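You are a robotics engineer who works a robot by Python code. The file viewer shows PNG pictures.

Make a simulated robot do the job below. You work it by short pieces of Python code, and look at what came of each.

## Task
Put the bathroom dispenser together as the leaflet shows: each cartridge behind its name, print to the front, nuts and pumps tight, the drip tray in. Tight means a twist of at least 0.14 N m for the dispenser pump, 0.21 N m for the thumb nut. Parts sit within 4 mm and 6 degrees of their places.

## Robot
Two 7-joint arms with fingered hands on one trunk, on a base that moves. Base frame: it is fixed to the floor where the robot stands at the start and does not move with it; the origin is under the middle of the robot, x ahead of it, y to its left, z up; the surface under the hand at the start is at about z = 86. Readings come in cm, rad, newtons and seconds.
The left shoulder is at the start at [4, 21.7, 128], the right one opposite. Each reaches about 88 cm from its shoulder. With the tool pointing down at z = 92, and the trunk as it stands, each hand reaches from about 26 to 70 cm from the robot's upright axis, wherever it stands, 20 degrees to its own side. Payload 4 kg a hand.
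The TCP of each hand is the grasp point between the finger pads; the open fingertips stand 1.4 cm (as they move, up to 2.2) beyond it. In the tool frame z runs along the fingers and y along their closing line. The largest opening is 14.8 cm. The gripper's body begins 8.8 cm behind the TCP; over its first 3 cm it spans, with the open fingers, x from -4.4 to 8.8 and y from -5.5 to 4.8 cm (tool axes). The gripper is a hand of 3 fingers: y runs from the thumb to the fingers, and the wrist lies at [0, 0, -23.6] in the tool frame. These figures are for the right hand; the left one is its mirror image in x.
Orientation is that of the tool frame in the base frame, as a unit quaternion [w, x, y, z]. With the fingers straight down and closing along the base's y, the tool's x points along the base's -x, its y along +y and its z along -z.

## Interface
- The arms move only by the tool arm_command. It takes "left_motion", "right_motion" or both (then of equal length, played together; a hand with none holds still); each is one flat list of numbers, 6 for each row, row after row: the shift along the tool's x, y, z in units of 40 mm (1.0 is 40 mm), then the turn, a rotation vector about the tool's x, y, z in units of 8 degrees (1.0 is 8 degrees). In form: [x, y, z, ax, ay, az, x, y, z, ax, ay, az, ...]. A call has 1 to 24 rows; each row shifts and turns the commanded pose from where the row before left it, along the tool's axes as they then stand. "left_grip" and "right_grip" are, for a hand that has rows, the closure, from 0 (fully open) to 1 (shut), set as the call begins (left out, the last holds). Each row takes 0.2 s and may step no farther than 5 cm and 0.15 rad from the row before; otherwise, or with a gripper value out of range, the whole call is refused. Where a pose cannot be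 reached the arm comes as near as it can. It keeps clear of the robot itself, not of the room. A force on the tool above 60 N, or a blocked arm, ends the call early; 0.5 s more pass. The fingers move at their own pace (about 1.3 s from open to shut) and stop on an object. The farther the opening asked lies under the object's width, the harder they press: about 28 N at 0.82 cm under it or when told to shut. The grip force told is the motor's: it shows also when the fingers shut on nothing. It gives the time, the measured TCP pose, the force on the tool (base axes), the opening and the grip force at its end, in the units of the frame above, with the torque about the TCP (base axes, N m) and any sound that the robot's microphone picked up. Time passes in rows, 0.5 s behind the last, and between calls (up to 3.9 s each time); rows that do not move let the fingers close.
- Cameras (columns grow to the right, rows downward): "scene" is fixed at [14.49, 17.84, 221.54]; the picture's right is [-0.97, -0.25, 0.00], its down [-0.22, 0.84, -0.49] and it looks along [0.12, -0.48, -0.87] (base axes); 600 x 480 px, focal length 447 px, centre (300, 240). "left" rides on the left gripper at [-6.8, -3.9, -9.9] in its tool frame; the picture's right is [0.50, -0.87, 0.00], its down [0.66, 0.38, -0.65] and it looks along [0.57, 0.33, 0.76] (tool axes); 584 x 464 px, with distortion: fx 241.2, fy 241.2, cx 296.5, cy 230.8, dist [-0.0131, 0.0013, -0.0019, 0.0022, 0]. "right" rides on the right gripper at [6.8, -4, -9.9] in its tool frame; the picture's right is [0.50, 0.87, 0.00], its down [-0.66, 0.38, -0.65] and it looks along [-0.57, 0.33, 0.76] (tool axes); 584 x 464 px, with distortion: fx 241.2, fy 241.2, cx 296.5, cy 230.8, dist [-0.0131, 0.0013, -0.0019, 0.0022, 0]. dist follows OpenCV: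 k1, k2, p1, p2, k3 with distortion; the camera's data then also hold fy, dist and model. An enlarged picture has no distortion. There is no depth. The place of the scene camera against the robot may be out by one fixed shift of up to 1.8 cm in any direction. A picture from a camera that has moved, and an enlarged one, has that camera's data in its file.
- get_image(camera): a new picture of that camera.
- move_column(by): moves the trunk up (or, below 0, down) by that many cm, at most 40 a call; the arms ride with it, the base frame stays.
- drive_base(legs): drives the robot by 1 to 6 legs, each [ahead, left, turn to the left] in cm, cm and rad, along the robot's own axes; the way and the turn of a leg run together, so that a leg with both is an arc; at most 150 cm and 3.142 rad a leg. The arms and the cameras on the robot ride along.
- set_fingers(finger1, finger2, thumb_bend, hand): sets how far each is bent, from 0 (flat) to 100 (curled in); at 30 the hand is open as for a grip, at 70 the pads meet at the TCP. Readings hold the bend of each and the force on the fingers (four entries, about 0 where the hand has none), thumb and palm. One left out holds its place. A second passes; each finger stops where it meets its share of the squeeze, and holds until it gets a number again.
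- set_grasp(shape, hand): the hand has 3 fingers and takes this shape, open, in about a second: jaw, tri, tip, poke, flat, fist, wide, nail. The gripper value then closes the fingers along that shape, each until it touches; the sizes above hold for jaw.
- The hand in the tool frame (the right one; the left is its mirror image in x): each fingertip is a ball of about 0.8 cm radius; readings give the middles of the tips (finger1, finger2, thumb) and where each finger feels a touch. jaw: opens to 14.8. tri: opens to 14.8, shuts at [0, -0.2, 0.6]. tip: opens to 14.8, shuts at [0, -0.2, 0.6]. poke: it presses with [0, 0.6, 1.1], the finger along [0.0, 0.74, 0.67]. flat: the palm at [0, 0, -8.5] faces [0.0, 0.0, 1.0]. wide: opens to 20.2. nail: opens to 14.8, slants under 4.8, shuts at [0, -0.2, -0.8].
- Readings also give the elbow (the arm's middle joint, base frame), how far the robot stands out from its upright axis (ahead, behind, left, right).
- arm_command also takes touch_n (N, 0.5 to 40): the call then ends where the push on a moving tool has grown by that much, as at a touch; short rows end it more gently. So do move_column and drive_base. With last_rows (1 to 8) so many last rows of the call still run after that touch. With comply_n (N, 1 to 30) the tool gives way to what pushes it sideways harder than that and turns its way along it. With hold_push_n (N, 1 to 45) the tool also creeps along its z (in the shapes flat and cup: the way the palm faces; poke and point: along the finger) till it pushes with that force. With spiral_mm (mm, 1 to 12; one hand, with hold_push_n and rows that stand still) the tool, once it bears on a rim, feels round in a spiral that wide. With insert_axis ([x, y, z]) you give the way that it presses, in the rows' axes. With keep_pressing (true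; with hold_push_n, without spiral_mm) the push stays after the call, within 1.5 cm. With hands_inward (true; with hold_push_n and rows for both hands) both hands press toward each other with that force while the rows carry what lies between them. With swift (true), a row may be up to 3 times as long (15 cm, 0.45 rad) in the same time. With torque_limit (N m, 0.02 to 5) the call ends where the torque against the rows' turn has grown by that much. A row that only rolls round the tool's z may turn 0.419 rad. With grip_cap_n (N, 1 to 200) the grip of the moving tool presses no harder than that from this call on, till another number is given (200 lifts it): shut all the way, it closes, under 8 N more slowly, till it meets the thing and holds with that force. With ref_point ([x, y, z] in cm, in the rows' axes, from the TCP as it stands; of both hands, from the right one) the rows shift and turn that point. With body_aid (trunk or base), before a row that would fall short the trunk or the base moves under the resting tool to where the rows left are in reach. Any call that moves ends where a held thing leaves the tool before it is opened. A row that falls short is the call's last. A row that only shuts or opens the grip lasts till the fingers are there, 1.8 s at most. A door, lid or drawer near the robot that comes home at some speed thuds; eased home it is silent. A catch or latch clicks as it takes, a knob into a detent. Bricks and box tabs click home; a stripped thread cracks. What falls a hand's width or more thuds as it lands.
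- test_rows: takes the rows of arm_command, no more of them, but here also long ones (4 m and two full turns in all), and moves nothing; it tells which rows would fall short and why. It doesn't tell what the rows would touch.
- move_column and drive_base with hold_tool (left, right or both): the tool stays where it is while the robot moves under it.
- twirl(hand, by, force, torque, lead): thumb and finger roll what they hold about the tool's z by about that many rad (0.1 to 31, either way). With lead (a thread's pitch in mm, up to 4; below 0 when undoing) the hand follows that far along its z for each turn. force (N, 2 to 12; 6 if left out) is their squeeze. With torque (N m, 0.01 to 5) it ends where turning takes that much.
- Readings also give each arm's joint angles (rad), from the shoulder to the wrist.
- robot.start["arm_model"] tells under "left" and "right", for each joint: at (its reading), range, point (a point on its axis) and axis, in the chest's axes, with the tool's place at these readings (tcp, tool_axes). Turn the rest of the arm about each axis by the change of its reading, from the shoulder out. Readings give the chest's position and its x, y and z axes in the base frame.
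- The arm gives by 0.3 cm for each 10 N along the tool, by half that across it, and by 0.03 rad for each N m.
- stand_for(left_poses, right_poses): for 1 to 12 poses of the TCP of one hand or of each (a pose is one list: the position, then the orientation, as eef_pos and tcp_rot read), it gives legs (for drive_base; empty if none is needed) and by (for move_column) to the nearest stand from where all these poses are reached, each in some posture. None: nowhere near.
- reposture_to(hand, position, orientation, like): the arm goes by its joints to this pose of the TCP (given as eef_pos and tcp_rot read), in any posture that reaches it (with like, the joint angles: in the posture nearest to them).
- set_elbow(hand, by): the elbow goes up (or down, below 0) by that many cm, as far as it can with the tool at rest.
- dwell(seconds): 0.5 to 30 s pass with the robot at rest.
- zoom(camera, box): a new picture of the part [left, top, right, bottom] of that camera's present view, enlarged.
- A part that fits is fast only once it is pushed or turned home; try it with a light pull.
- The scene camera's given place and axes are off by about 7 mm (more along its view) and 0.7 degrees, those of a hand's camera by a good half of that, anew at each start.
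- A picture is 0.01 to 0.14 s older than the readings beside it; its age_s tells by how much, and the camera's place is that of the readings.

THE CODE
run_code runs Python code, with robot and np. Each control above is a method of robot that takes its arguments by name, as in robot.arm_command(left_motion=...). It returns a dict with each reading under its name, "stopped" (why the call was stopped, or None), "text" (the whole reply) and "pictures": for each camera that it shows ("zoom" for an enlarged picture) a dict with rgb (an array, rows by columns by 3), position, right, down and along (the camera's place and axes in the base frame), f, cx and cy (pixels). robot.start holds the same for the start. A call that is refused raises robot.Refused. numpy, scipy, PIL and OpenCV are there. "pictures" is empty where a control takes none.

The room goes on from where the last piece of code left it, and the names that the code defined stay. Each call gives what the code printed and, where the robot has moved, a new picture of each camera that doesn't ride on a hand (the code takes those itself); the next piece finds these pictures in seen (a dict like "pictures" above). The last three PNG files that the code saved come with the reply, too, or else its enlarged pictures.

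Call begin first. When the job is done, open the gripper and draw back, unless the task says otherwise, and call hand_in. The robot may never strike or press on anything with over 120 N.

Request:
begin()

```text
The code runs in /workdir/runs/start0.
time: 0.0
left_eef_pos: [45.26, -3.23, 120.26]
left_tcp_rot: [-0.001, 0.0, 1.0, 0.002]
left_force: [0.3, 0.7, -0.1]
left_ft_torque: [0.03, 0.01, 0.01]
left_grip_width: 14.81
left_finger_force: 0.1
left_shape: jaw
left_bend: [30.0, 30.0, 30.0]
left_finger forces: [0.1, 0.0, 0.0, 0.0, 0.0, 0.0]
left_fingertips: [[-7.06, 4.09, 0.53], [7.05, 4.12, 0.61], [-0.02, -8.21, 0.65]]
left_joint angles: [1.876, 0.145, -1.47, 1.567, -1.995, 2.115, -0.838]
left_elbow: [38.79, 24.1, 139.32]
right_eef_pos: [34.0, -49.75, 120.19]
right_tcp_rot: [-0.001, 0.0, 1.0, 0.0]
right_force: [-0.3, -0.5, 0.3]
right_ft_torque: [0.01, 0.01, 0.01]
right_grip_width: 14.8
right_finger_force: 0.1
right_shape: jaw
right_bend: [30.0, 30.0, 30.0]
right_finger forces: [0.0, 0.0, 0.0, 0.0, 0.0, 0.1]
right_fingertips: [[7.14, 4.06, 0.61], [-7.09, 4.14, 0.62], [-0.1, -8.24, 0.58]]
right_joint angles: [0.07, 2.016, 0.017, 1.873, -1.703, 1.845, 1.265]
right_elbow: [5.74, -54.24, 144.24]
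trunk travel left (down, up): [-45.0, 5.6]
robot x, y, heading: [0.2, -0.07, -0.001]
stands out: [54.6, 27.6, 29.6, 62.3]
chest position: [0.42, -0.21, 127.97]
chest axes: [[1.0, 0.0, -0.0037], [0.0, 1.0, 0.0022], [0.0037, -0.0022, 1.0]]
at 0 s; pictures: scene
```

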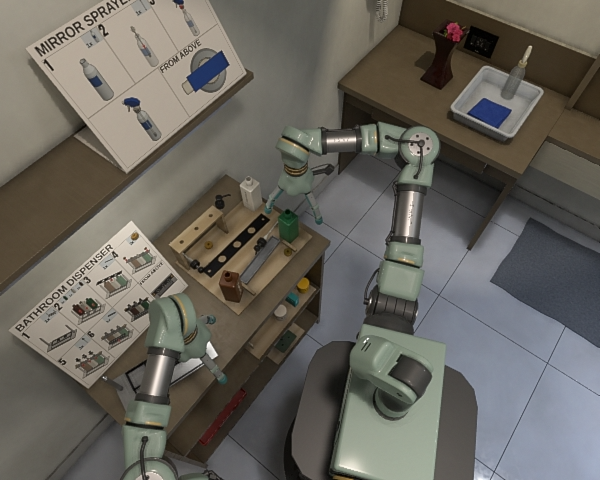

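```python
from PIL import Image
import json
def save(p,name):
    Image.fromarray(np.asarray(p['rgb']).astype(np.uint8)).save(name)
r=robot.zoom(camera='scene',box=[0,210,200,400]); save(r['pictures']['zoom'],'z1.png'); print(r['text'])
r=robot.zoom(camera='scene',box=[155,160,335,320]); save(r['pictures']['zoom'],'z2.png')
print({k:v for k,v in robot.start.items() if k not in('pictures','text')})
print({k:v for k,v in robot.start['pictures']['scene'].items() if k!='rgb'})
```

```text
2.53 times; it has an f, cx and cy of its own
{'stopped': None, 'time': 0.0, 'left_eef_pos': [45.26, -3.23, 120.26], 'left_tcp_rot': [-0.001, 0.0, 1.0, 0.002], 'left_force': [0.3, 0.7, -0.1], 'left_ft_torque': [0.03, 0.01, 0.01], 'left_grip_width': 14.81, 'left_finger_force': 0.1, 'left_shape': 'jaw', 'left_bend': [30.0, 30.0, 30.0], 'left_finger forces': [0.1, 0.0, 0.0, 0.0, 0.0, 0.0], 'left_fingertips': [[-7.06, 4.09, 0.53], [7.05, 4.12, 0.61], [-0.02, -8.21, 0.65]], 'left_joint angles': [1.876, 0.145, -1.47, 1.567, -1.995, 2.115, -0.838], 'left_elbow': [38.79, 24.1, 139.32], 'right_eef_pos': [34.0, -49.75, 120.19], 'right_tcp_rot': [-0.001, 0.0, 1.0, 0.0], 'right_force': [-0.3, -0.5, 0.3], 'right_ft_torque': [0.01, 0.01, 0.01], 'right_grip_width': 14.8, 'right_finger_force': 0.1, 'right_shape': 'jaw', 'right_bend': [30.0, 30.0, 30.0], 'right_finger forces': [0.0, 0.0, 0.0, 0.0, 0.0, 0.1], 'right_fingertips': [[7.14, 4.06, 0.61], [-7.09, 4.14, 0.62], [-0.1, -8.24, 0.58]], 'right_joint angles': [0.07, 2.016, 0.017, 1.873, -1.703, 1.845, 1.265], 'right_elbow': [5.74, -54.24, 144.24], 'trunk travel left (down, up)': [-45.0, 5.6], 'robot x, y, heading': [0.2, -0.07, -0.001], 'stands out': [54.6, 27.6, 29.6, 62.3], 'chest position': [0.42, -0.21, 127.97], 'chest axes': [[1.0, 0.0, -0.0037], [0.0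, 1.0, 0.0022], [0.0037, -0.0022, 1.0]], 'arm_model': {'left': {'at': [1.87605, 0.14504, -1.46992, 1.568, -1.99509, 2.11586, -0.83723], 'range': [[-1.15192, 2.96706], [-0.40143, 2.56563], [-2.56563, 2.56563], [0.03491, 2.51327], [-2.86234, 2.86234], [-2.86234, 2.86234], [-3.00197, 3.00197]], 'point': [[3.53, 14.92, 0.06], [3.53, 21.93, 0.05], [13.86, 23.52, 3.34], [38.28, 24.28, 11.45], [42.08, 15.98, 13.62], [44.14, -2.6, 16.31], [44.17, -2.62, 10.81]], 'axis': [[0.0, -1.0, 0.0022], [-0.304, 0.0021, 0.9527], [-0.9427, -0.1452, -0.3005], [0.3163, -0.1017, -0.9432], [-0.109, 0.9838, -0.1426], [0.5764, 0.645, 0.5017], [-0.0063, 0.0033, 1.0]], 'slides': [False, False, False, False, False, False, False], 'tcp': [44.29, -2.68, -7.26], 'tool_axes': [[-1.0, -0.0002, -0.0063], [-0.0002, 1.0, -0.0033], [0.0063, -0.0033, -1.0]]}, 'right': {'at': [0.07034, 2.01568, 0.01798, 1.87221, -1.70396, 1.84411, 1.26624], 'range': [[-1.15192, 2.96706], [-0.40143, 2.56563], [-2.56563, 2.56563], [0.03491, 2.51327], [-2.86234, 2.86234], [-2.86234, 2.86234], [-3.00197, 3.00197]], 'point': [[3.53, -14.36, 0.13], [3.53, -21.38, 0.14], [3.18, -31.26, 4.87], [5.36, -54.29, 16.16], [14.7, -54.42, 17.1], [32.84, -49.22, 16.31], [32.88, -49.24, 10.81]], 'axis': [[0.0, -1.0, 0.0022], [-0.9973, -0.0002, -0.0739], [-0.0318, -0.9018, 0.4311], [-0.0846, 0.4322, 0.8978], [0.9604, 0.2753, -0.042], [0.2624, 0.825, -0.5005], [0.0067, -0.0025, -1.0]], 'slides': [False, False, False, False, False, False, False], 'tcp': [33.0, -49.28, -7.26], 'tool_axes': [[-1.0, -0.0008, -0.0067], [-0.0008, 1.0, -0.0025], [0.0067, -0.0025, -1.0]]}}}
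{'position': array([ 14.49,  17.84, 221.54]), 'right': array([-0.9688, -0.2478,  0.    ]), 'down': array([-0.2158,  0.8436, -0.4917]), 'along': array([ 0.1219, -0.4763, -0.8708]), 'f': 447.3, 'cx': 300.0, 'cy': 240.0, 'age_s': 0.078}
at 0 s; pictures: z1.png, z2.png
```

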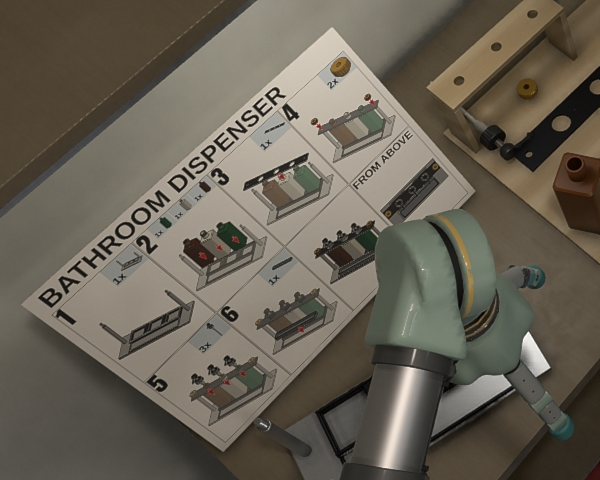

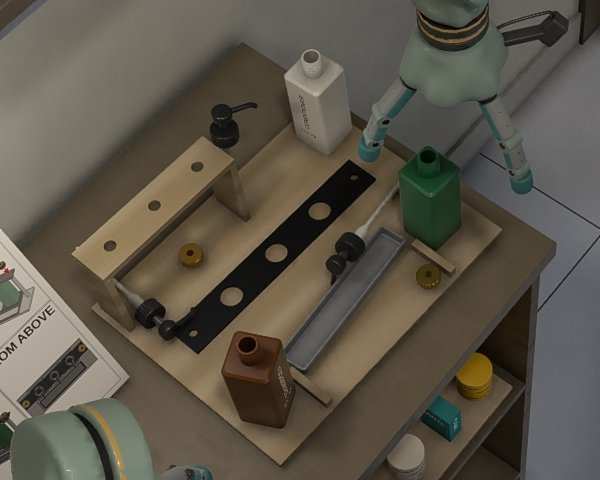

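```python
for c in ['left','right']:
    r=robot.get_image(camera=c); save(r['pictures'][c],c+'.png'); print({k:v for k,v in r['pictures'][c].items() if k!='rgb'})
```

```text
{'position': array([ 52.09,  -7.17, 130.16]), 'right': array([-0.5002, -0.8659, -0.0009]), 'down': array([-0.6547,  0.3775,  0.655 ]), 'along': array([-0.5668,  0.3282, -0.7557]), 'f': 241.2, 'cx': 296.5, 'cy': 230.8, 'fy': 241.2, 'dist': array([-0.0131,  0.0013, -0.0019,  0.0022,  0.    ]), 'model': 'radial', 'age_s': 0.069}
{'position': array([ 27.1 , -53.75, 130.16]), 'right': array([-0.5009,  0.8655,  0.0035]), 'down': array([0.656 , 0.3771, 0.6538]), 'along': array([ 0.5646,  0.3298, -0.7566]), 'f': 241.2, 'cx': 296.5, 'cy': 230.8, 'fy': 241.2, 'dist': array([-0.0131,  0.0013, -0.0019,  0.0022,  0.    ]), 'model': 'radial', 'age_s': 0.073}
at 0 s; pictures: left.png, right.png
```

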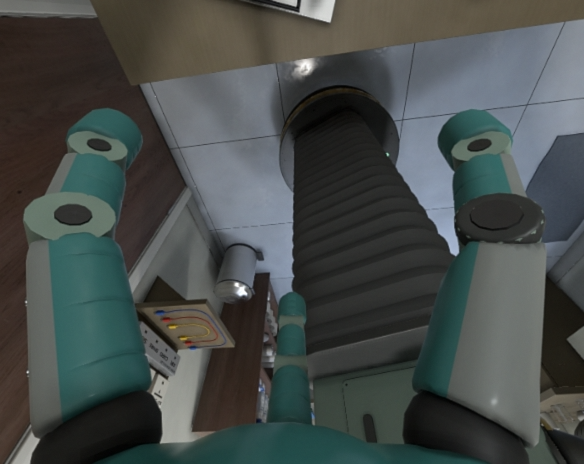

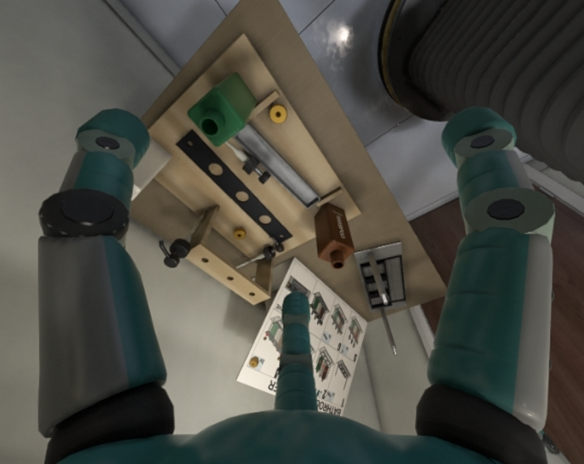

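```python
def zm(cam,box,name,rot=0,scale=1):
    r=robot.zoom(camera=cam,box=[int(b) for b in box]); p=r['pictures']['zoom']
    im=Image.fromarray(np.asarray(p['rgb']).astype(np.uint8))
    if scale!=1: im=im.resize((int(im.width*scale),int(im.height*scale)),Image.LANCZOS)
    if rot: im=im.rotate(rot,Image.BICUBIC,expand=True)
    im.save(name); return p
zm('scene',[10,270,110,350],'z1.png',-40,1.5)
zm('scene',[60,220,160,300],'z2.png',-40,1.5)
zm('scene',[40,290,140,390],'z3.png',-40,1.5)
```

```text
at 0 s; pictures: z1.png, z2.png, z3.png
```

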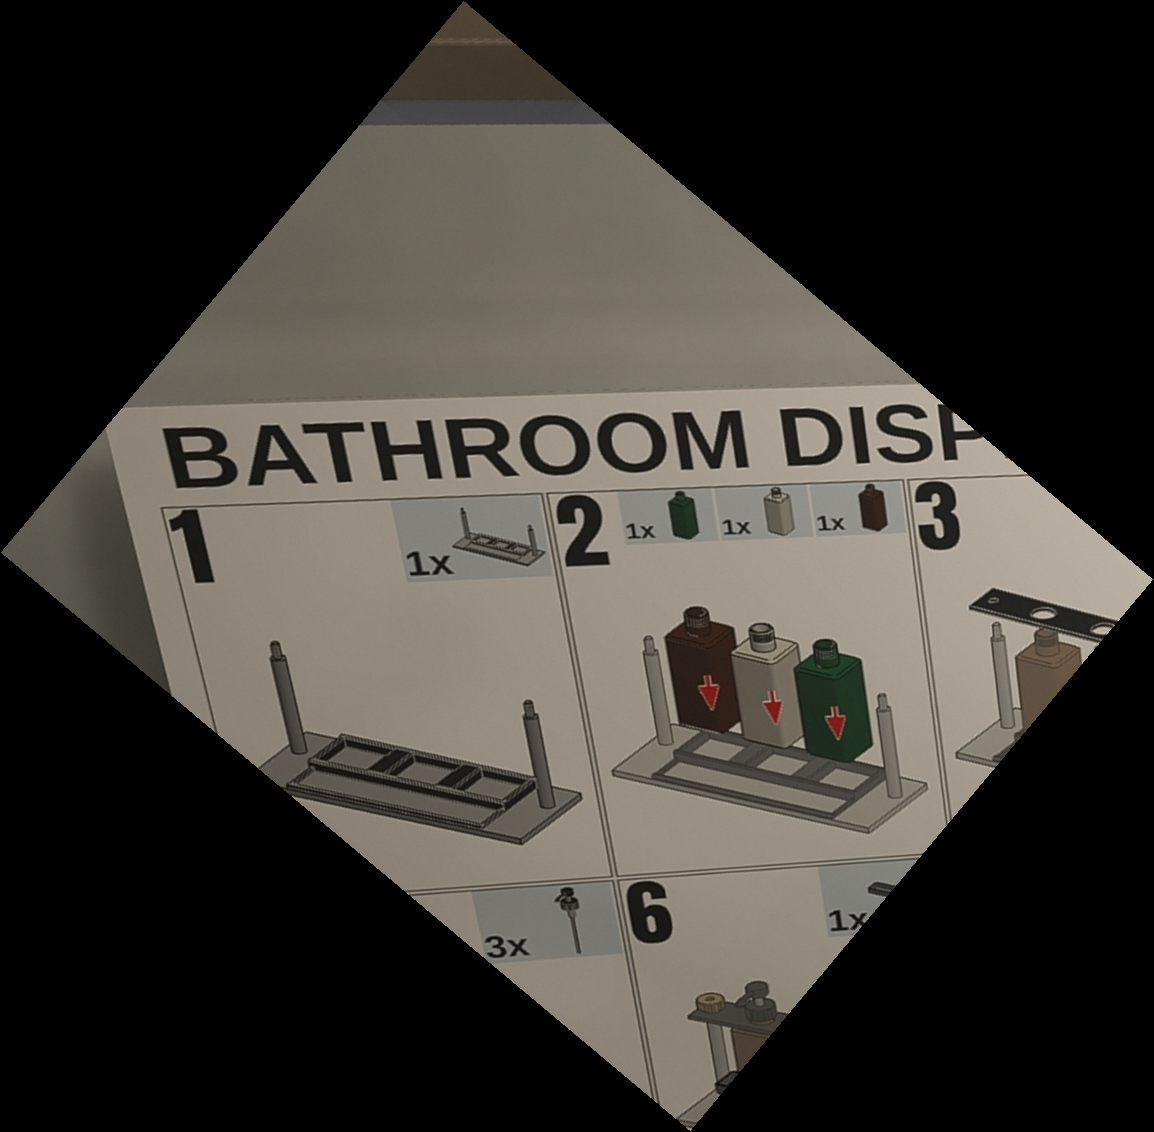

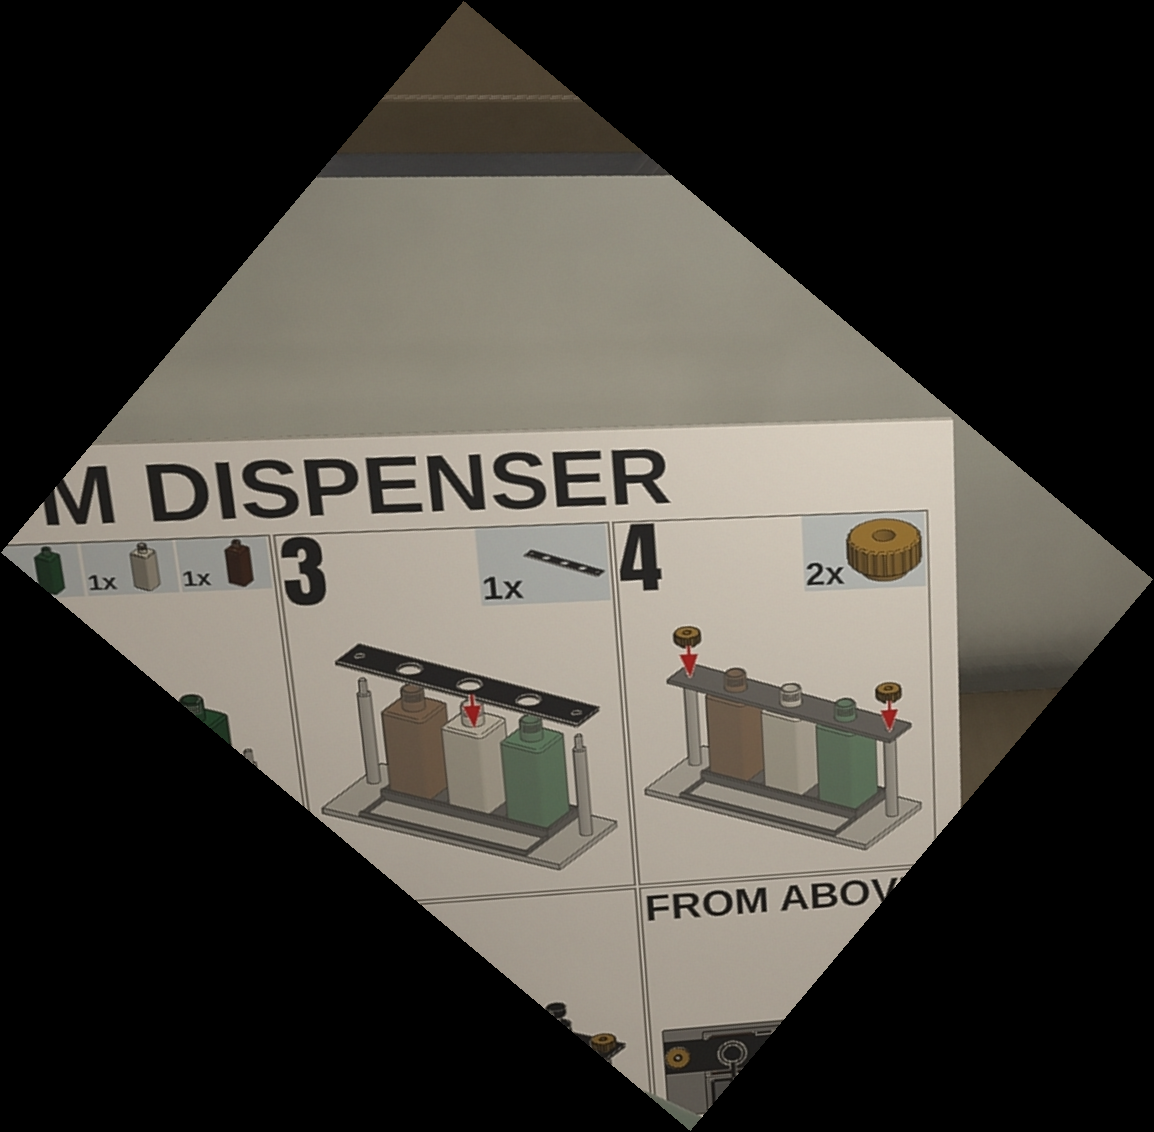

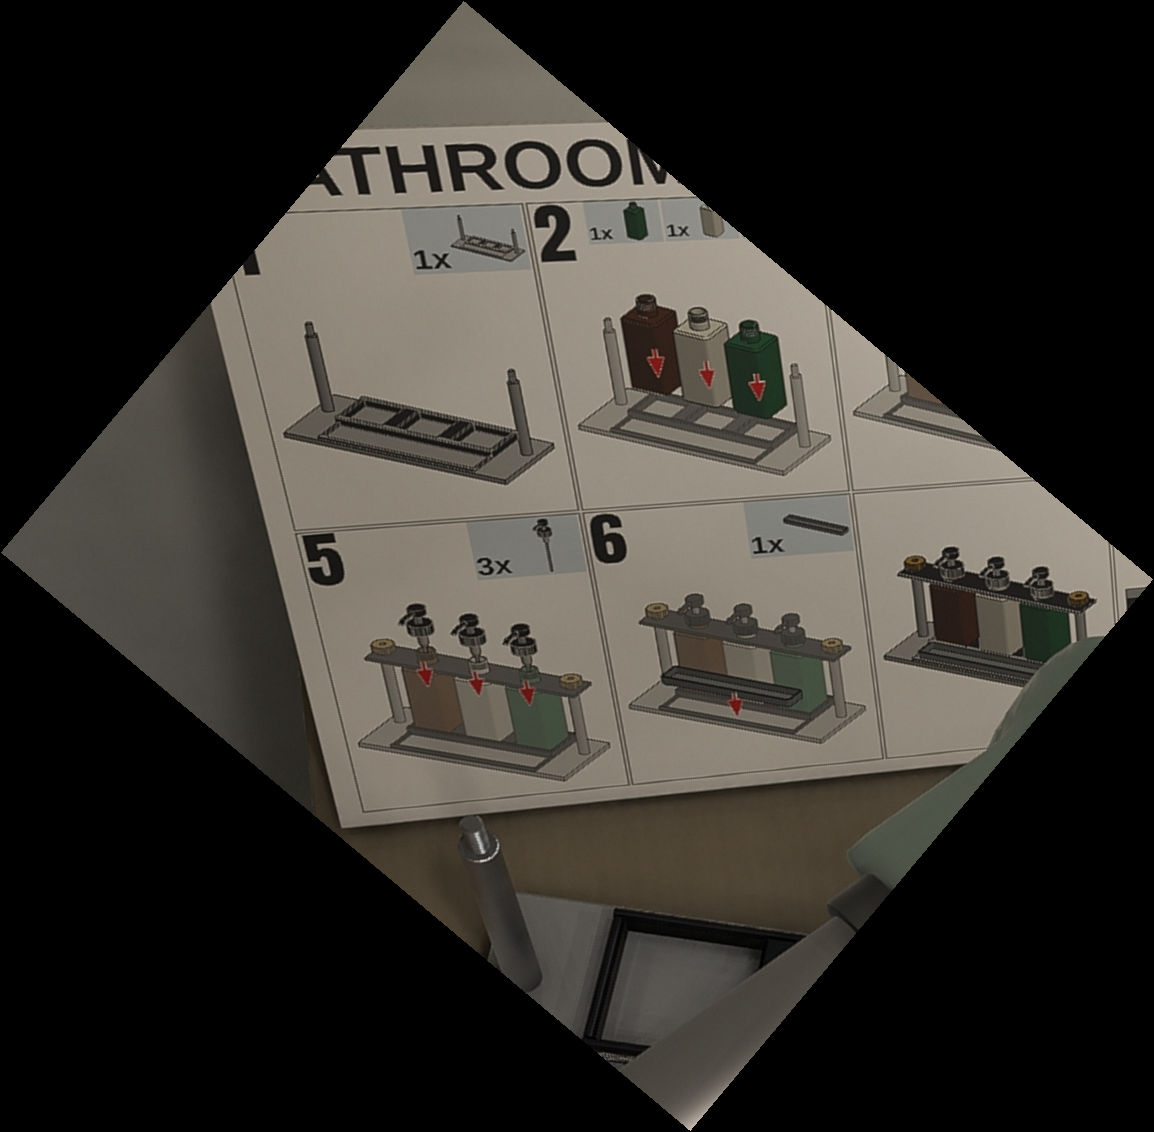

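```python
from scipy.spatial.transform import Rotation as Rot
import cv2
np.set_printoptions(precision=2,suppress=True)
def q2R(q): return Rot.from_quat([q[1],q[2],q[3],q[0]]).as_matrix()
def R2q(R):
    q=Rot.from_matrix(R).as_quat(); return [float(q[3]),float(q[0]),float(q[1]),float(q[2])]
def ray(p,u,v):
    if 'dist' in p and p.get('dist') is not None:
        K=np.array([[p['f'],0,p['cx']],[0,p.get('fy',p['f']),p['cy']],[0,0,1]])
        x,y=cv2.undistortPoints(np.array([[[u,v]]],float),K,np.array(p['dist'],float))[0,0]
    else: x=(u-p['cx'])/p['f']; y=(v-p['cy'])/p['f']
    d=np.array(p['along'])+x*np.array(p['right'])+y*np.array(p['down'])
    return np.array(p['position'],float),d/np.linalg.norm(d)
def onz(p,u,v,z):
    o,d=ray(p,u,v); return o+d*(z-o[2])/d[2]
def proj(p,X):
    d=np.array(X,float)-p['position']; z=d@p['along']; x=d@p['right']/z; y=d@p['down']/z
    if 'dist' in p and p.get('dist') is not None:
        k1,k2,p1,p2,k3=p['dist']; r2=x*x+y*y; k=1+k1*r2+k2*r2*r2
        x,y=x*k+2*p1*x*y+p2*(r2+2*x*x), y*k+p1*(r2+2*y*y)+2*p2*x*y
    return np.array([p['cx']+p['f']*x,p['cy']+p['f']*y])
def tri(obs):
    A=np.zeros((3,3));b=np.zeros(3); rs=[ray(*o) for o in obs]
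    for o,d in rs:
        M=np.eye(3)-np.outer(d,d);A+=M;b+=M@o
    X=np.linalg.solve(A,b)
    return X,[float(np.linalg.norm(np.cross(X-o,d))) for o,d in rs]
S0=robot.start['pictures']['scene']
for n,(u,v) in dict(tab_fr=(330,241),tab_br=(228,173),tab_f2=(240,340),board_fr=(313,233),board_fl=(240,314),board_bl=(183,262),green=(289,240),brown=(233,299),white=(252,208),base1=(219,354),leaf1=(88,388),leaf2=(187,286)).items():
    print(n,onz(S0,u,v,86))
```

```text
tab_fr [ 23.26 -58.49  86.  ]
tab_br [ 67.23 -77.85  86.  ]
tab_f2 [ 42.63 -17.33  86.  ]
board_fr [ 29.74 -60.16  86.  ]
board_fl [ 45.26 -25.36  86.  ]
board_bl [ 69.72 -38.19  86.  ]
green [ 37.17 -55.35  86.  ]
brown [ 49.05 -29.66  86.  ]
white [ 53.63 -64.89  86.  ]
base1 [ 47.46 -11.61  86.  ]
leaf1 [81.33  7.38 86.  ]
leaf2 [ 65.16 -30.26  86.  ]
at 0 s; pictures: none, as the robot has not moved
```

```python
ST=dict(robot.start)
def upd(r):
    for k,v in r.items():
        if k not in('pictures',): ST[k]=v
    return r
def pose(h): return np.array(ST[h+'_eef_pos'],float),q2R(ST[h+'_tcp_rot'])
def Rz(a): return Rot.from_euler('z',a,degrees=True).as_matrix()
def Rax(ax,a): return Rot.from_rotvec(np.radians(a)*np.array(ax,float)/np.linalg.norm(ax)).as_matrix()
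RD=np.diag([-1.,1,-1])
def down(yaw): return Rz(yaw)@RD
def rows_to(p0,R0,p1,R1,step=3.0,astep=0.12,n=None):
    rv=Rot.from_matrix(R0.T@R1).as_rotvec(); d=np.array(p1,float)-p0
    if n is None: n=max(1,int(np.ceil(np.linalg.norm(d)/step-1e-6)),int(np.ceil(np.linalg.norm(rv)/astep-1e-6)))
    rows=[];R=R0.copy()
    for i in range(n):
        rows.append(list(R.T@d/n/4)+list(np.degrees(rv)/n/8)); R=R@Rot.from_rotvec(rv/n).as_matrix()
    return rows
def flat(rows): return [float(x) for r in rows for x in r]
def brief(h,r=None):
    p,R=pose(h)
    print(h,'p',p,'z',R[:,2],'y',R[:,1],'F',ST[h+'_force'],'T',ST[h+'_ft_torque'],'w',ST[h+'_grip_width'],'gf',ST[h+'_finger_force'],'stop',ST.get('stopped'))
def cmd(h,rows,grip=None,**kw):
    a={h+'_motion':flat(rows)}
    if grip is not None: a[h+'_grip']=float(grip)
    return upd(robot.arm_command(**a,**kw))
def go(h,p=None,R=None,step=3.0,astep=0.12,grip=None,quiet=False,**kw):
    p0,R0=pose(h)
    if p is None:p=p0
    if R is None:R=R0
    rows=rows_to(p0,R0,p,R,step,astep)
    for i in range(0,len(rows),24):
        r=cmd(h,rows[i:i+24],grip,**kw)
        if r['stopped']: break
    p1,R1=pose(h)
    if not quiet:
        brief(h); print('   err',p1-np.array(p),'deg %.2f'%np.degrees(np.linalg.norm(Rot.from_matrix(R1.T@R).as_rotvec())))
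    return r
def test(h,p,R):
    p0,R0=pose(h); rows=rows_to(p0,R0,p,R,12,0.45)
    r=robot.test_rows(**{h+'_motion':flat(rows)}); print(r['text']); return r
def img(c,name=None):
    r=robot.get_image(camera=c); p=r['pictures'][c]
    save(p,name or c+'.png'); return p
r=go('left',[32,25,124],down(0))
print(r['text'])
```

```text
left p [ 31.79  25.33 124.19] z [ 0.  0. -1.] y [0. 1. 0.] F [-0.1, 0.8, -0.1] T [0.02, -0.01, -0.01] w 14.81 gf 0.1 stop None
   err [-0.21  0.33  0.19] deg 0.11
time: 3.6
left_eef_pos: [31.79, 25.33, 124.19]
left_tcp_rot: [0.0, 0.0, 1.0, 0.001]
left_force: [-0.1, 0.8, -0.1]
left_ft_torque: [0.02, -0.01, -0.01]
left_grip_width: 14.81
left_finger_force: 0.1
left_shape: jaw
left_bend: [30.0, 30.0, 30.0]
left_finger forces: [0.0, 0.1, 0.1, 0.0, 0.1, 0.1]
left_fingertips: [[-7.06, 4.09, 0.53], [7.05, 4.12, 0.61], [-0.02, -8.21, 0.65]]
left_joint angles: [2.058, 0.995, -1.389, 2.251, -1.833, 2.323, -1.063]
left_elbow: [23.67, 50.79, 139.0]
right_eef_pos: [33.95, -49.7, 120.19]
right_tcp_rot: [-0.002, -0.001, 1.0, 0.0]
right_force: [-0.6, 0.2, 0.1]
right_ft_torque: [0.01, -0.02, 0.01]
right_grip_width: 14.8
right_finger_force: 0.0
right_shape: jaw
right_bend: [30.0, 30.0, 30.0]
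right_finger forces: [0.0, 0.0, 0.1, 0.0, 0.0, 0.0]
right_fingertips: [[7.14, 4.06, 0.61], [-7.09, 4.14, 0.62], [-0.1, -8.24, 0.58]]
right_joint angles: [0.066, 2.016, 0.017, 1.864, -1.702, 1.845, 1.258]
right_elbow: [6.08, -54.57, 143.99]
left joints allow a turn about the tool's z of: [1.92, -4.363]
trunk travel left (down, up): [-45.0, 5.6]
robot x, y, heading: [0.2, -0.07, -0.001]
stands out: [42.1, 27.6, 57.3, 62.1]
chest position: [0.36, -0.07, 127.88]
chest axes: [[1.0, 0.0, -0.0028], [0.0, 1.0, 0.0007], [0.0028, -0.0007, 1.0]]
at 4 s; pictures: scene
```

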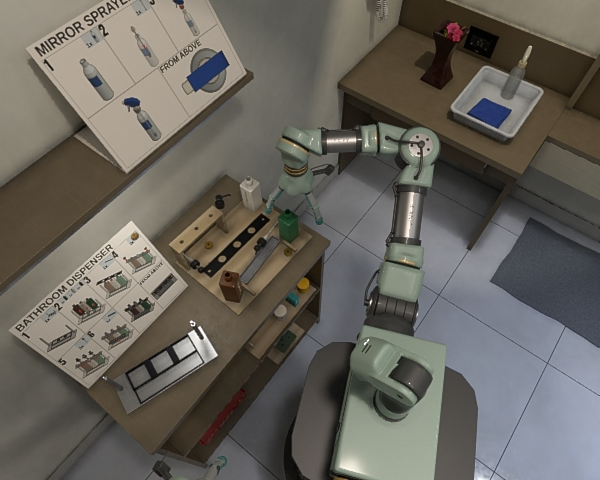

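```python
Zb=zm('scene',[95,310,225,420],'z1.png',0,2)
zm('scene',[115,255,195,325],'z2.png',-40,1.5)
Zp=zm('scene',[160,170,320,320],'z3.png',0,2.2)
```

```text
at 4 s; pictures: z1.png, z2.png, z3.png
```

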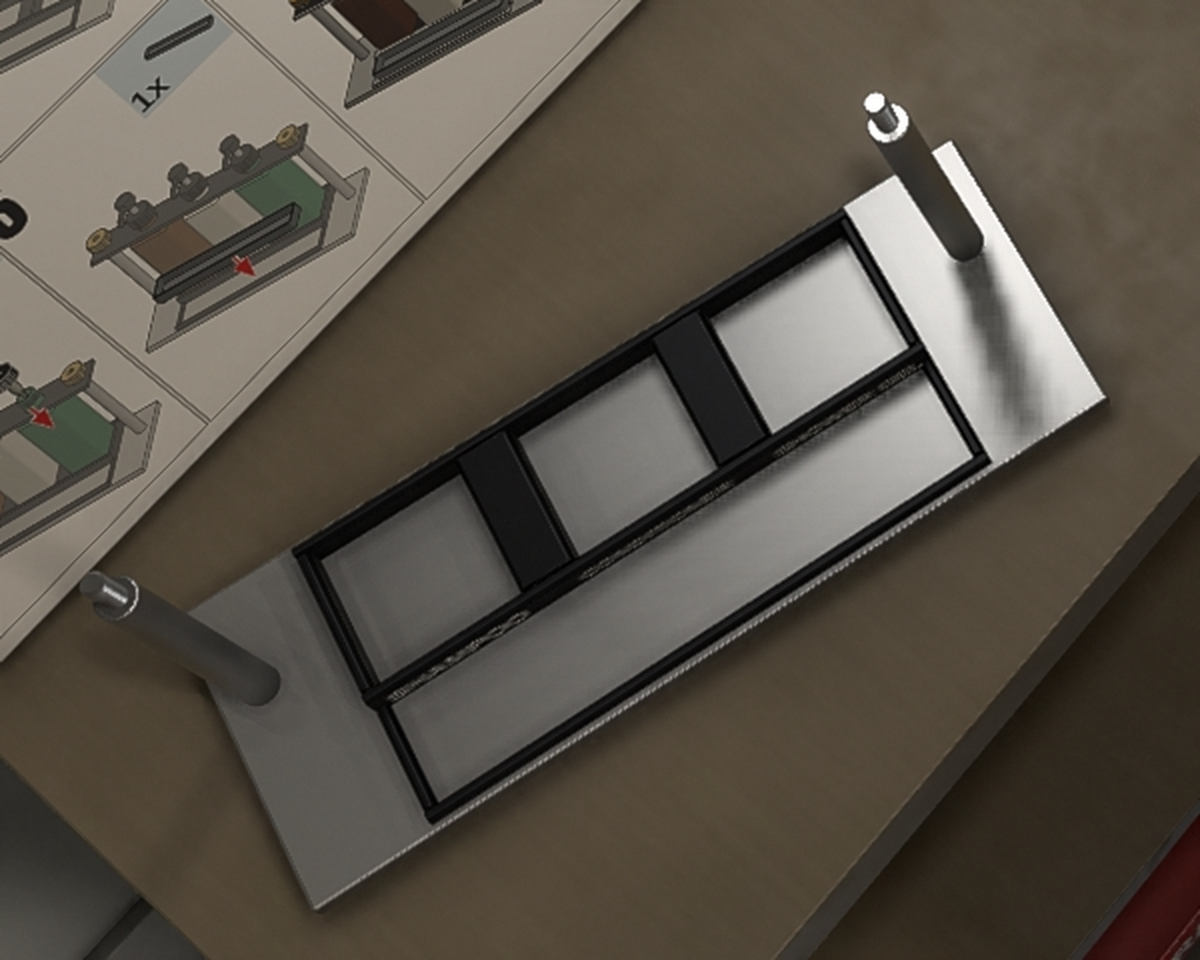

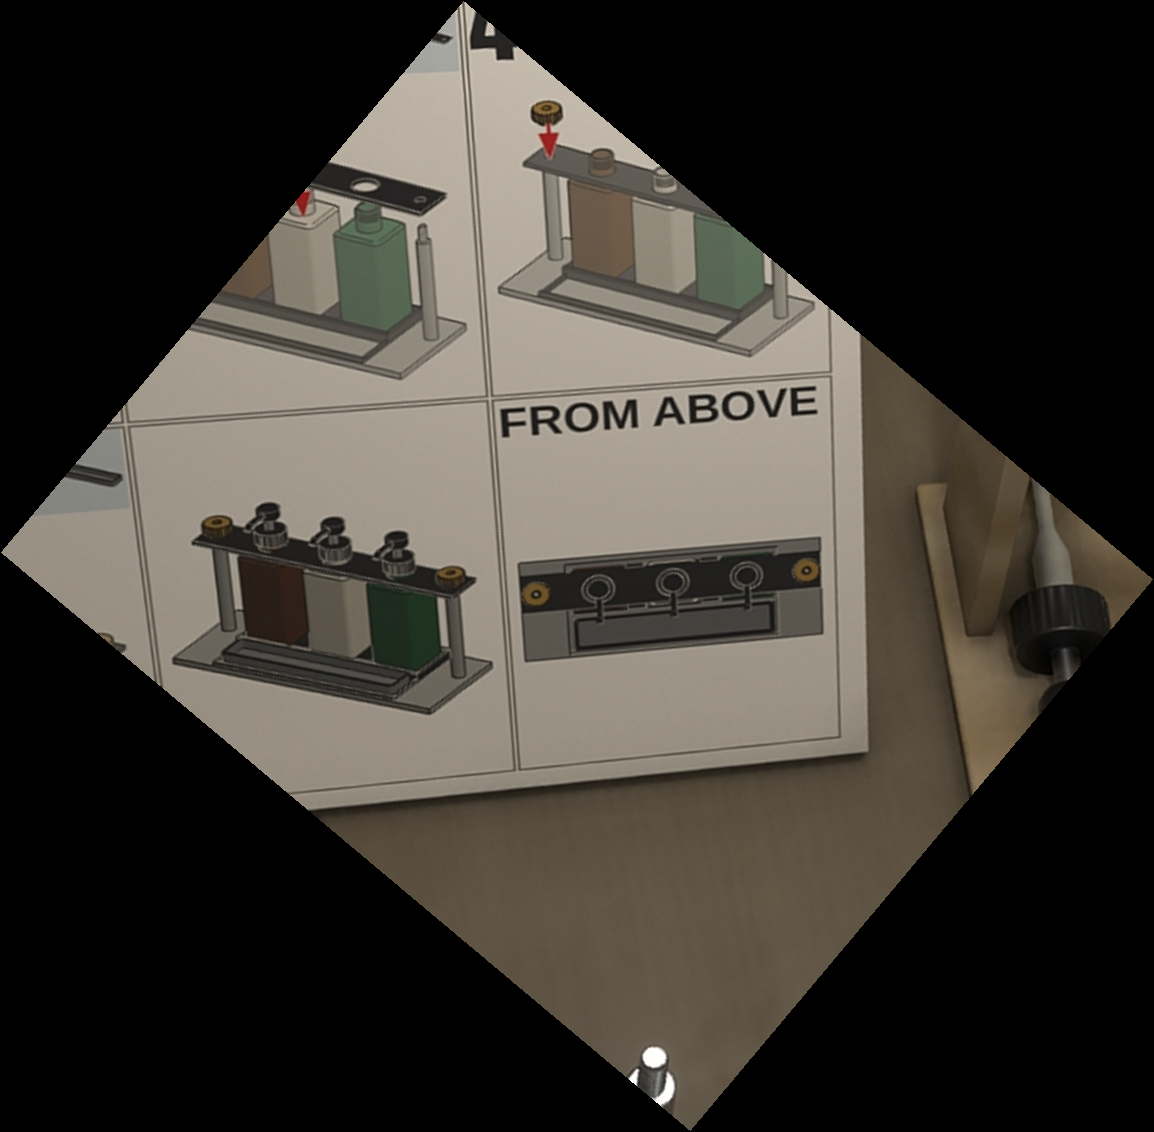

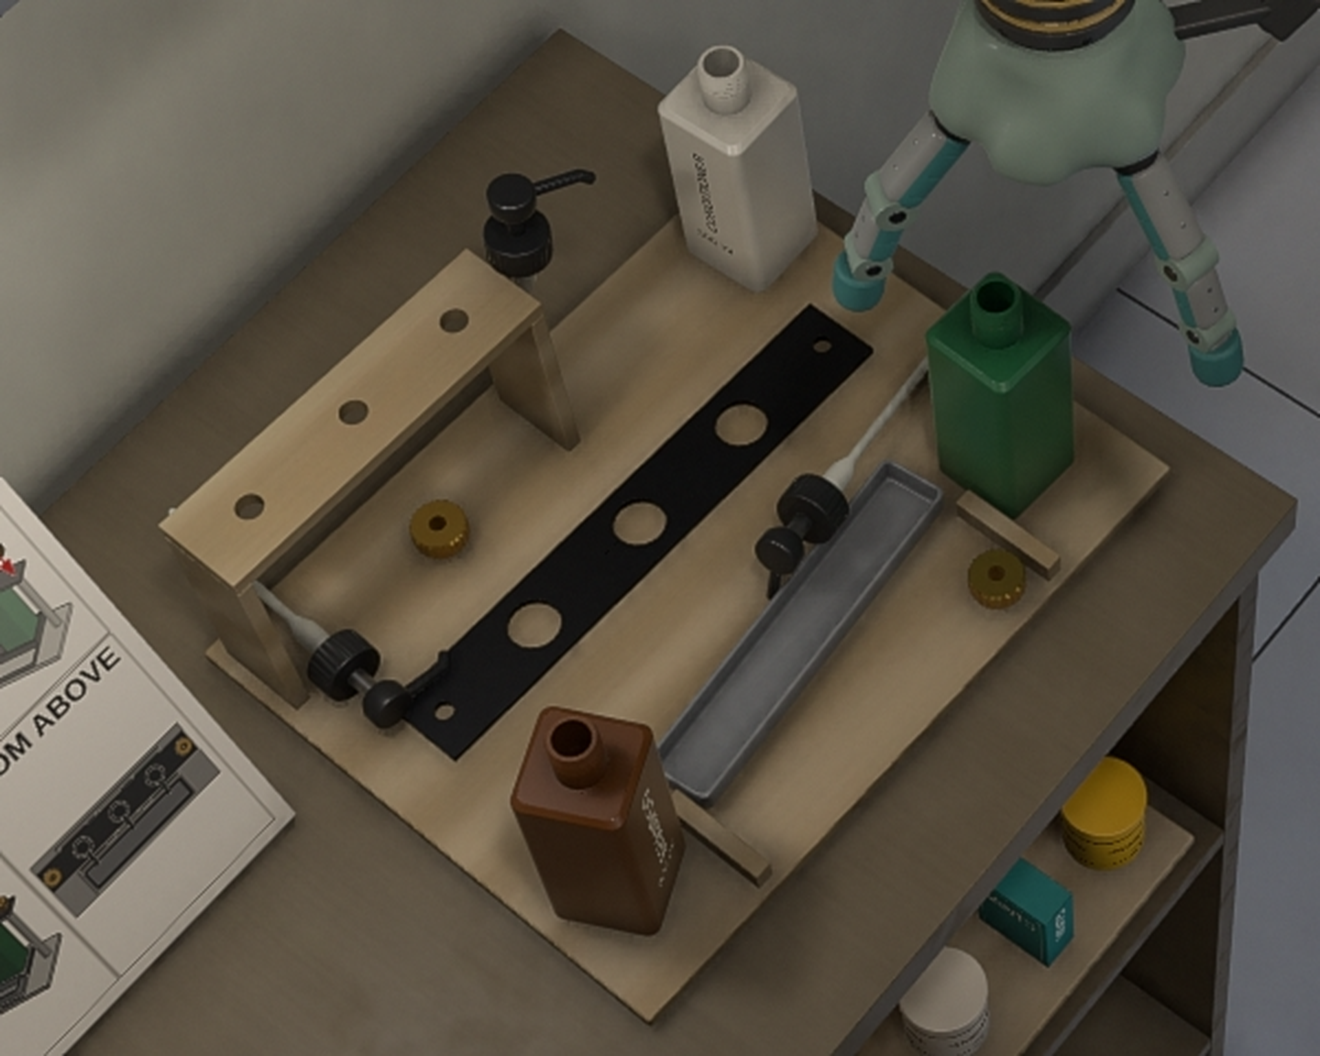

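```python
R1=img('right','r1.png')
R1a=zm('right',[130,40,350,290],'z1.png',0,2)
R1b=zm('right',[290,190,430,370],'z2.png',0,2)
print({k:v for k,v in R1a.items() if k!='rgb'},R1a['rgb'].shape)
```

```text
{'position': array([ 27.06, -53.7 , 130.17]), 'right': array([-0.5 ,  0.87,  0.  ]), 'down': array([0.66, 0.38, 0.65]), 'along': array([ 0.56,  0.33, -0.76]), 'f': 440.6, 'cx': 397.7, 'cy': 352.1, 'age_s': 0.07} (462, 584, 3)
at 4 s; pictures: r1.png, z1.png, z2.png
```

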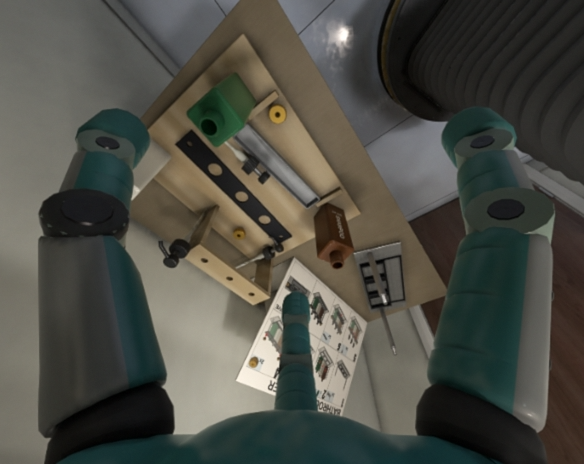

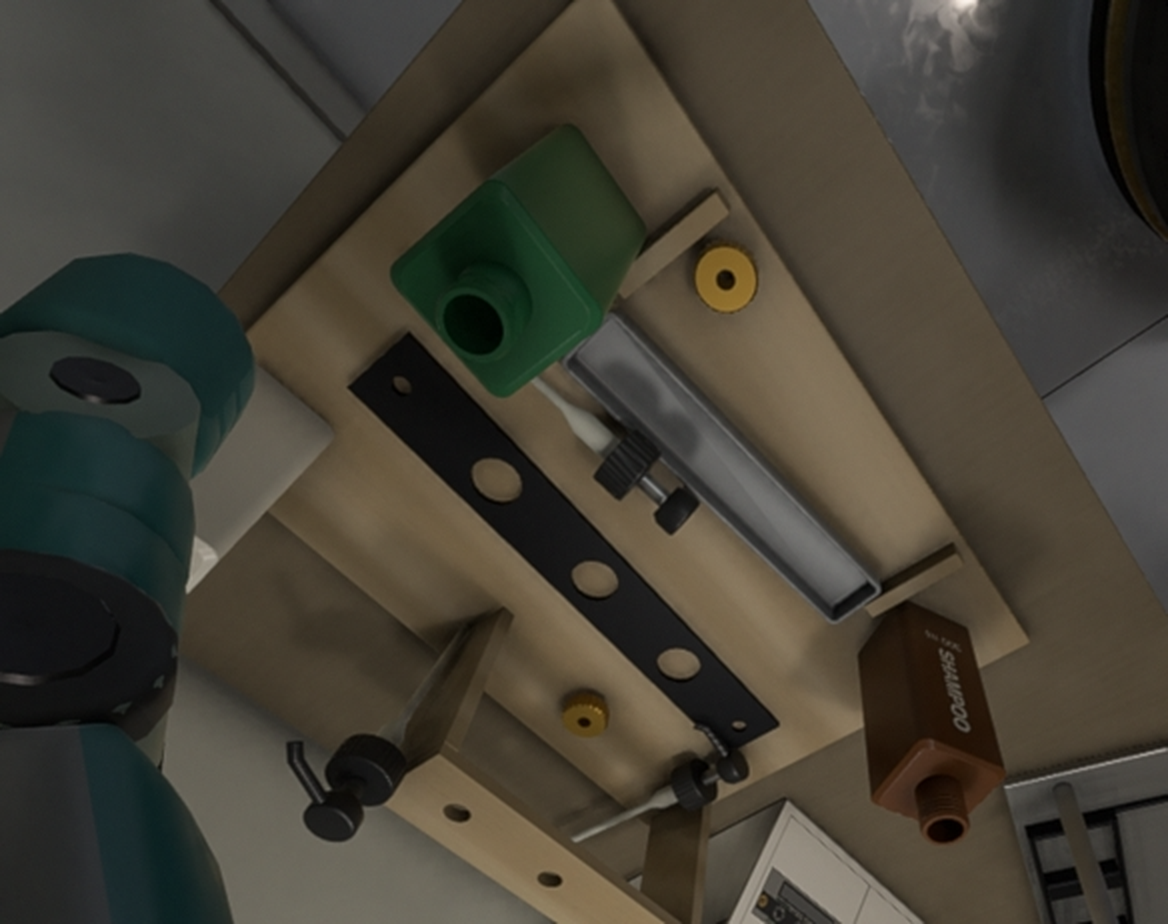

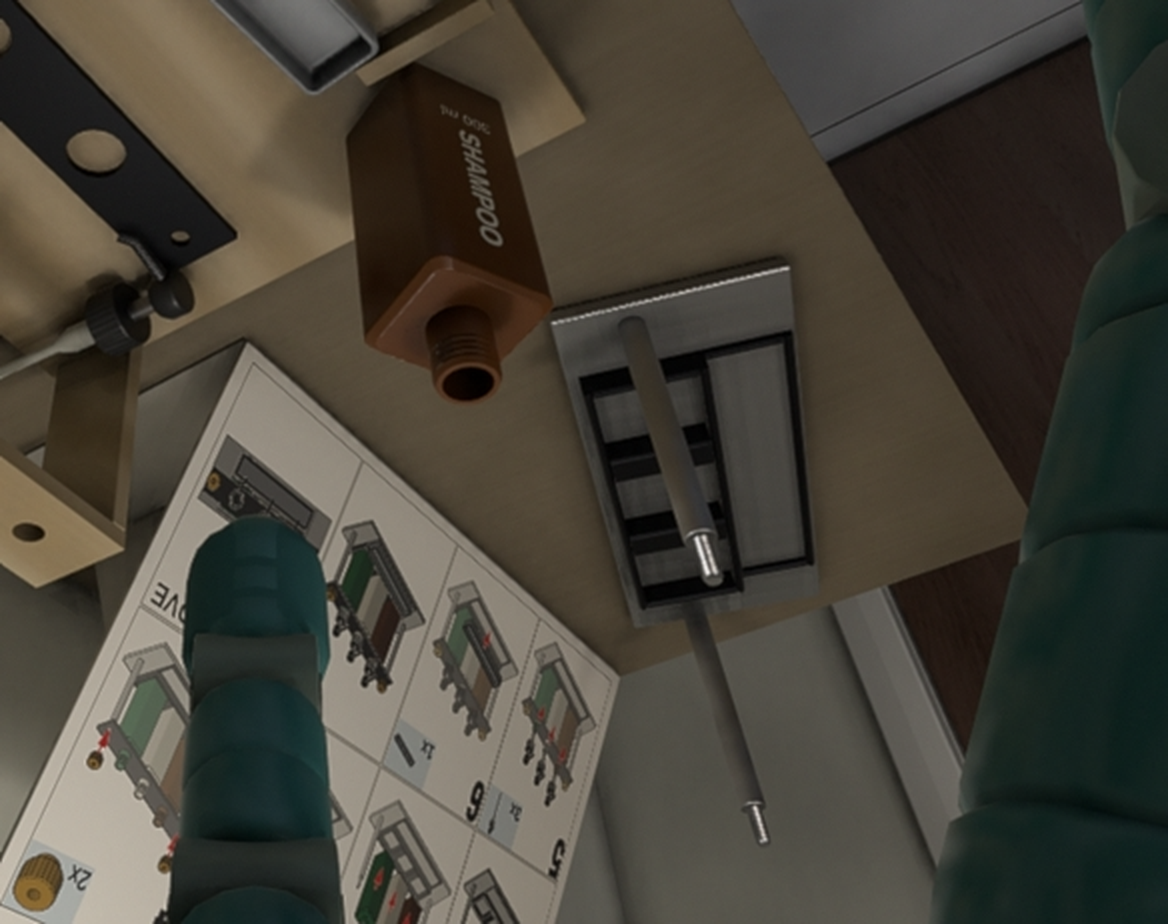

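```python
A=onz(S0,228,173,86); B=onz(S0,88,391,86)
print(A,B)
fr=onz(S0,330,241,86); fl=onz(S0,152,456,86); print(fr,fl,np.degrees(np.arctan2(*(fl-fr)[[1,0]])))
e=(fl-fr)/np.linalg.norm(fl-fr); n=np.array([e[1],-e[0],0]); print(e,n, 'front',fr@n,'back',A@n)
def onplane(p,u,v,n,c):
    o,d=ray(p,u,v); return o+d*(c-o@n)/(d@n)
for uv in [(0,192),(60,140)]:
    X=onplane(S0,*uv,n,A@n+1); print(X)
z=X[2]
for uv in [(0,285),(252,72)]:
    X=onz(S0,*uv,z); print(X,X@n,X@e)
def T2(a,b,pa=Zp,sa=2.2,pb=R1a,sb=2): 
    X,er=tri([(pa,a[0]/sa,a[1]/sa),(pb,b[0]/sb,b[1]/sb)]); return X,np.round(er,2)
print('green top',T2((995,296),(470,322)))
print('brown top',T2((572,738),(944,828)))
print('hole1',T2((822,346),(402,384)))
print('hole5',T2((444,711),(739,725)))
print('nut1',T2((996,573),(725,279)))
print('nut2',T2((438,523),(584,721)))
print('rack h1',T2((454,320),(457,813)))
print('rack h2',T2((353,412),(549,879)))
print('pump up head',T2((510,192),(330,820)))
print('pump mid head',T2((776,551),(676,510)))
print('pump rack head',T2((385,703),(733,767)))
print('post R',T2((876,104),(712,577),Zb,2,R1b,2))
print('post L',T2((93,583),(763,840),Zb,2,R1b,2))
```

```text
[ 67.23 -77.85  86.  ] [80.93  8.16 86.  ]
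[ 23.26 -58.49  86.  ] [55.86 19.44 86.  ] 67.30341105674994
[0.39 0.92 0.  ] [ 0.92 -0.39  0.  ] front 44.03203228517987 back 92.06009902574603
[ 91.99 -21.23 141.77]
[ 85.45 -36.87 143.29]
[ 78.26  -1.31 143.29] 72.70841688709136 28.98656459424361
[ 49.49 -69.59 143.29] 72.51253819830677 -45.10180012573992
green top (array([ 38.59, -57.32, 101.84]), array([1.1, 1.1]))
brown top (array([ 49.88, -31.36, 102.22]), array([1.04, 1.04]))
hole1 (array([ 48.85, -60.99,  88.36]), array([1.29, 1.29]))
hole5 (array([ 60.38, -37.21,  88.03]), array([1.24, 1.24]))
nut1 (array([ 37.28, -50.38,  87.69]), array([1.13, 1.13]))
nut2 (array([ 63.44, -46.05,  89.71]), array([1.26, 1.26]))
rack h1 (array([ 62.15, -51.05, 100.66]), array([1.14, 1.14]))
rack h2 (array([ 65.04, -45.41, 100.43]), array([1.17, 1.17]))
pump up head (array([ 60.25, -55.79, 104.83]), array([1.04, 1.04]))
pump mid head (array([ 47.06, -47.66,  90.9 ]), array([1.15, 1.15]))
pump rack head (array([ 62.68, -36.37,  89.43]), array([1.22, 1.22]))
post R (array([ 54.99, -15.24, 101.86]), array([1.02, 1.02]))
post L (array([ 72.19,   4.68, 102.12]), array([0.98, 0.98]))
at 4 s; pictures: none, as the robot has not moved
```

```python
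HD=-22.7
N=Rz(HD)[:,0]; E=Rz(HD)[:,1]
def W(n,e,z): return N*n+E*e+np.array([0,0,z])
def TF(X): return np.array([X@N,X@E,X[2]])
r=upd(robot.drive_base(legs=[[0,0,np.radians(HD)],[8,-4,0]]))
print(r['text'])
```

```text
time: 6.8
left_eef_pos: [44.53, 4.58, 124.23]
left_tcp_rot: [0.002, 0.196, 0.981, -0.001]
left_force: [-0.2, 0.9, 0.3]
left_ft_torque: [0.01, -0.02, 0.02]
left_grip_width: 14.81
left_finger_force: 0.2
left_shape: jaw
left_bend: [30.0, 30.0, 30.0]
left_finger forces: [0.0, 0.0, 0.0, 0.0, 0.0, 0.0]
left_fingertips: [[-7.06, 4.09, 0.53], [7.05, 4.12, 0.61], [-0.02, -8.21, 0.65]]
left_joint angles: [2.059, 0.995, -1.388, 2.253, -1.833, 2.323, -1.061]
left_elbow: [47.05, 31.37, 139.0]
right_eef_pos: [17.5, -65.61, 120.36]
right_tcp_rot: [0.001, 0.197, 0.98, 0.0]
right_force: [-0.4, 0.2, 0.5]
right_ft_torque: [-0.04, 0.02, -0.02]
right_grip_width: 14.8
right_finger_force: 0.1
right_shape: jaw
right_bend: [30.0, 30.0, 30.0]
right_finger forces: [0.1, 0.0, 0.0, 0.0, 0.1, 0.0]
right_fingertips: [[7.14, 4.06, 0.61], [-7.09, 4.14, 0.62], [-0.1, -8.24, 0.58]]
right_joint angles: [0.07, 2.016, 0.017, 1.866, -1.702, 1.847, 1.258]
right_elbow: [-10.11, -59.31, 144.1]
trunk travel left (down, up): [-44.9, 5.7]
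robot x, y, heading: [6.07, -6.6, -0.397]
stands out: [41.8, 27.6, 57.4, 62.0]
chest position: [5.91, -6.76, 127.81]
chest axes: [[0.9225, -0.3859, -0.0006], [0.3859, 0.9225, -0.0001], [0.0006, -0.0001, 1.0]]
at 7 s; pictures: scene
```

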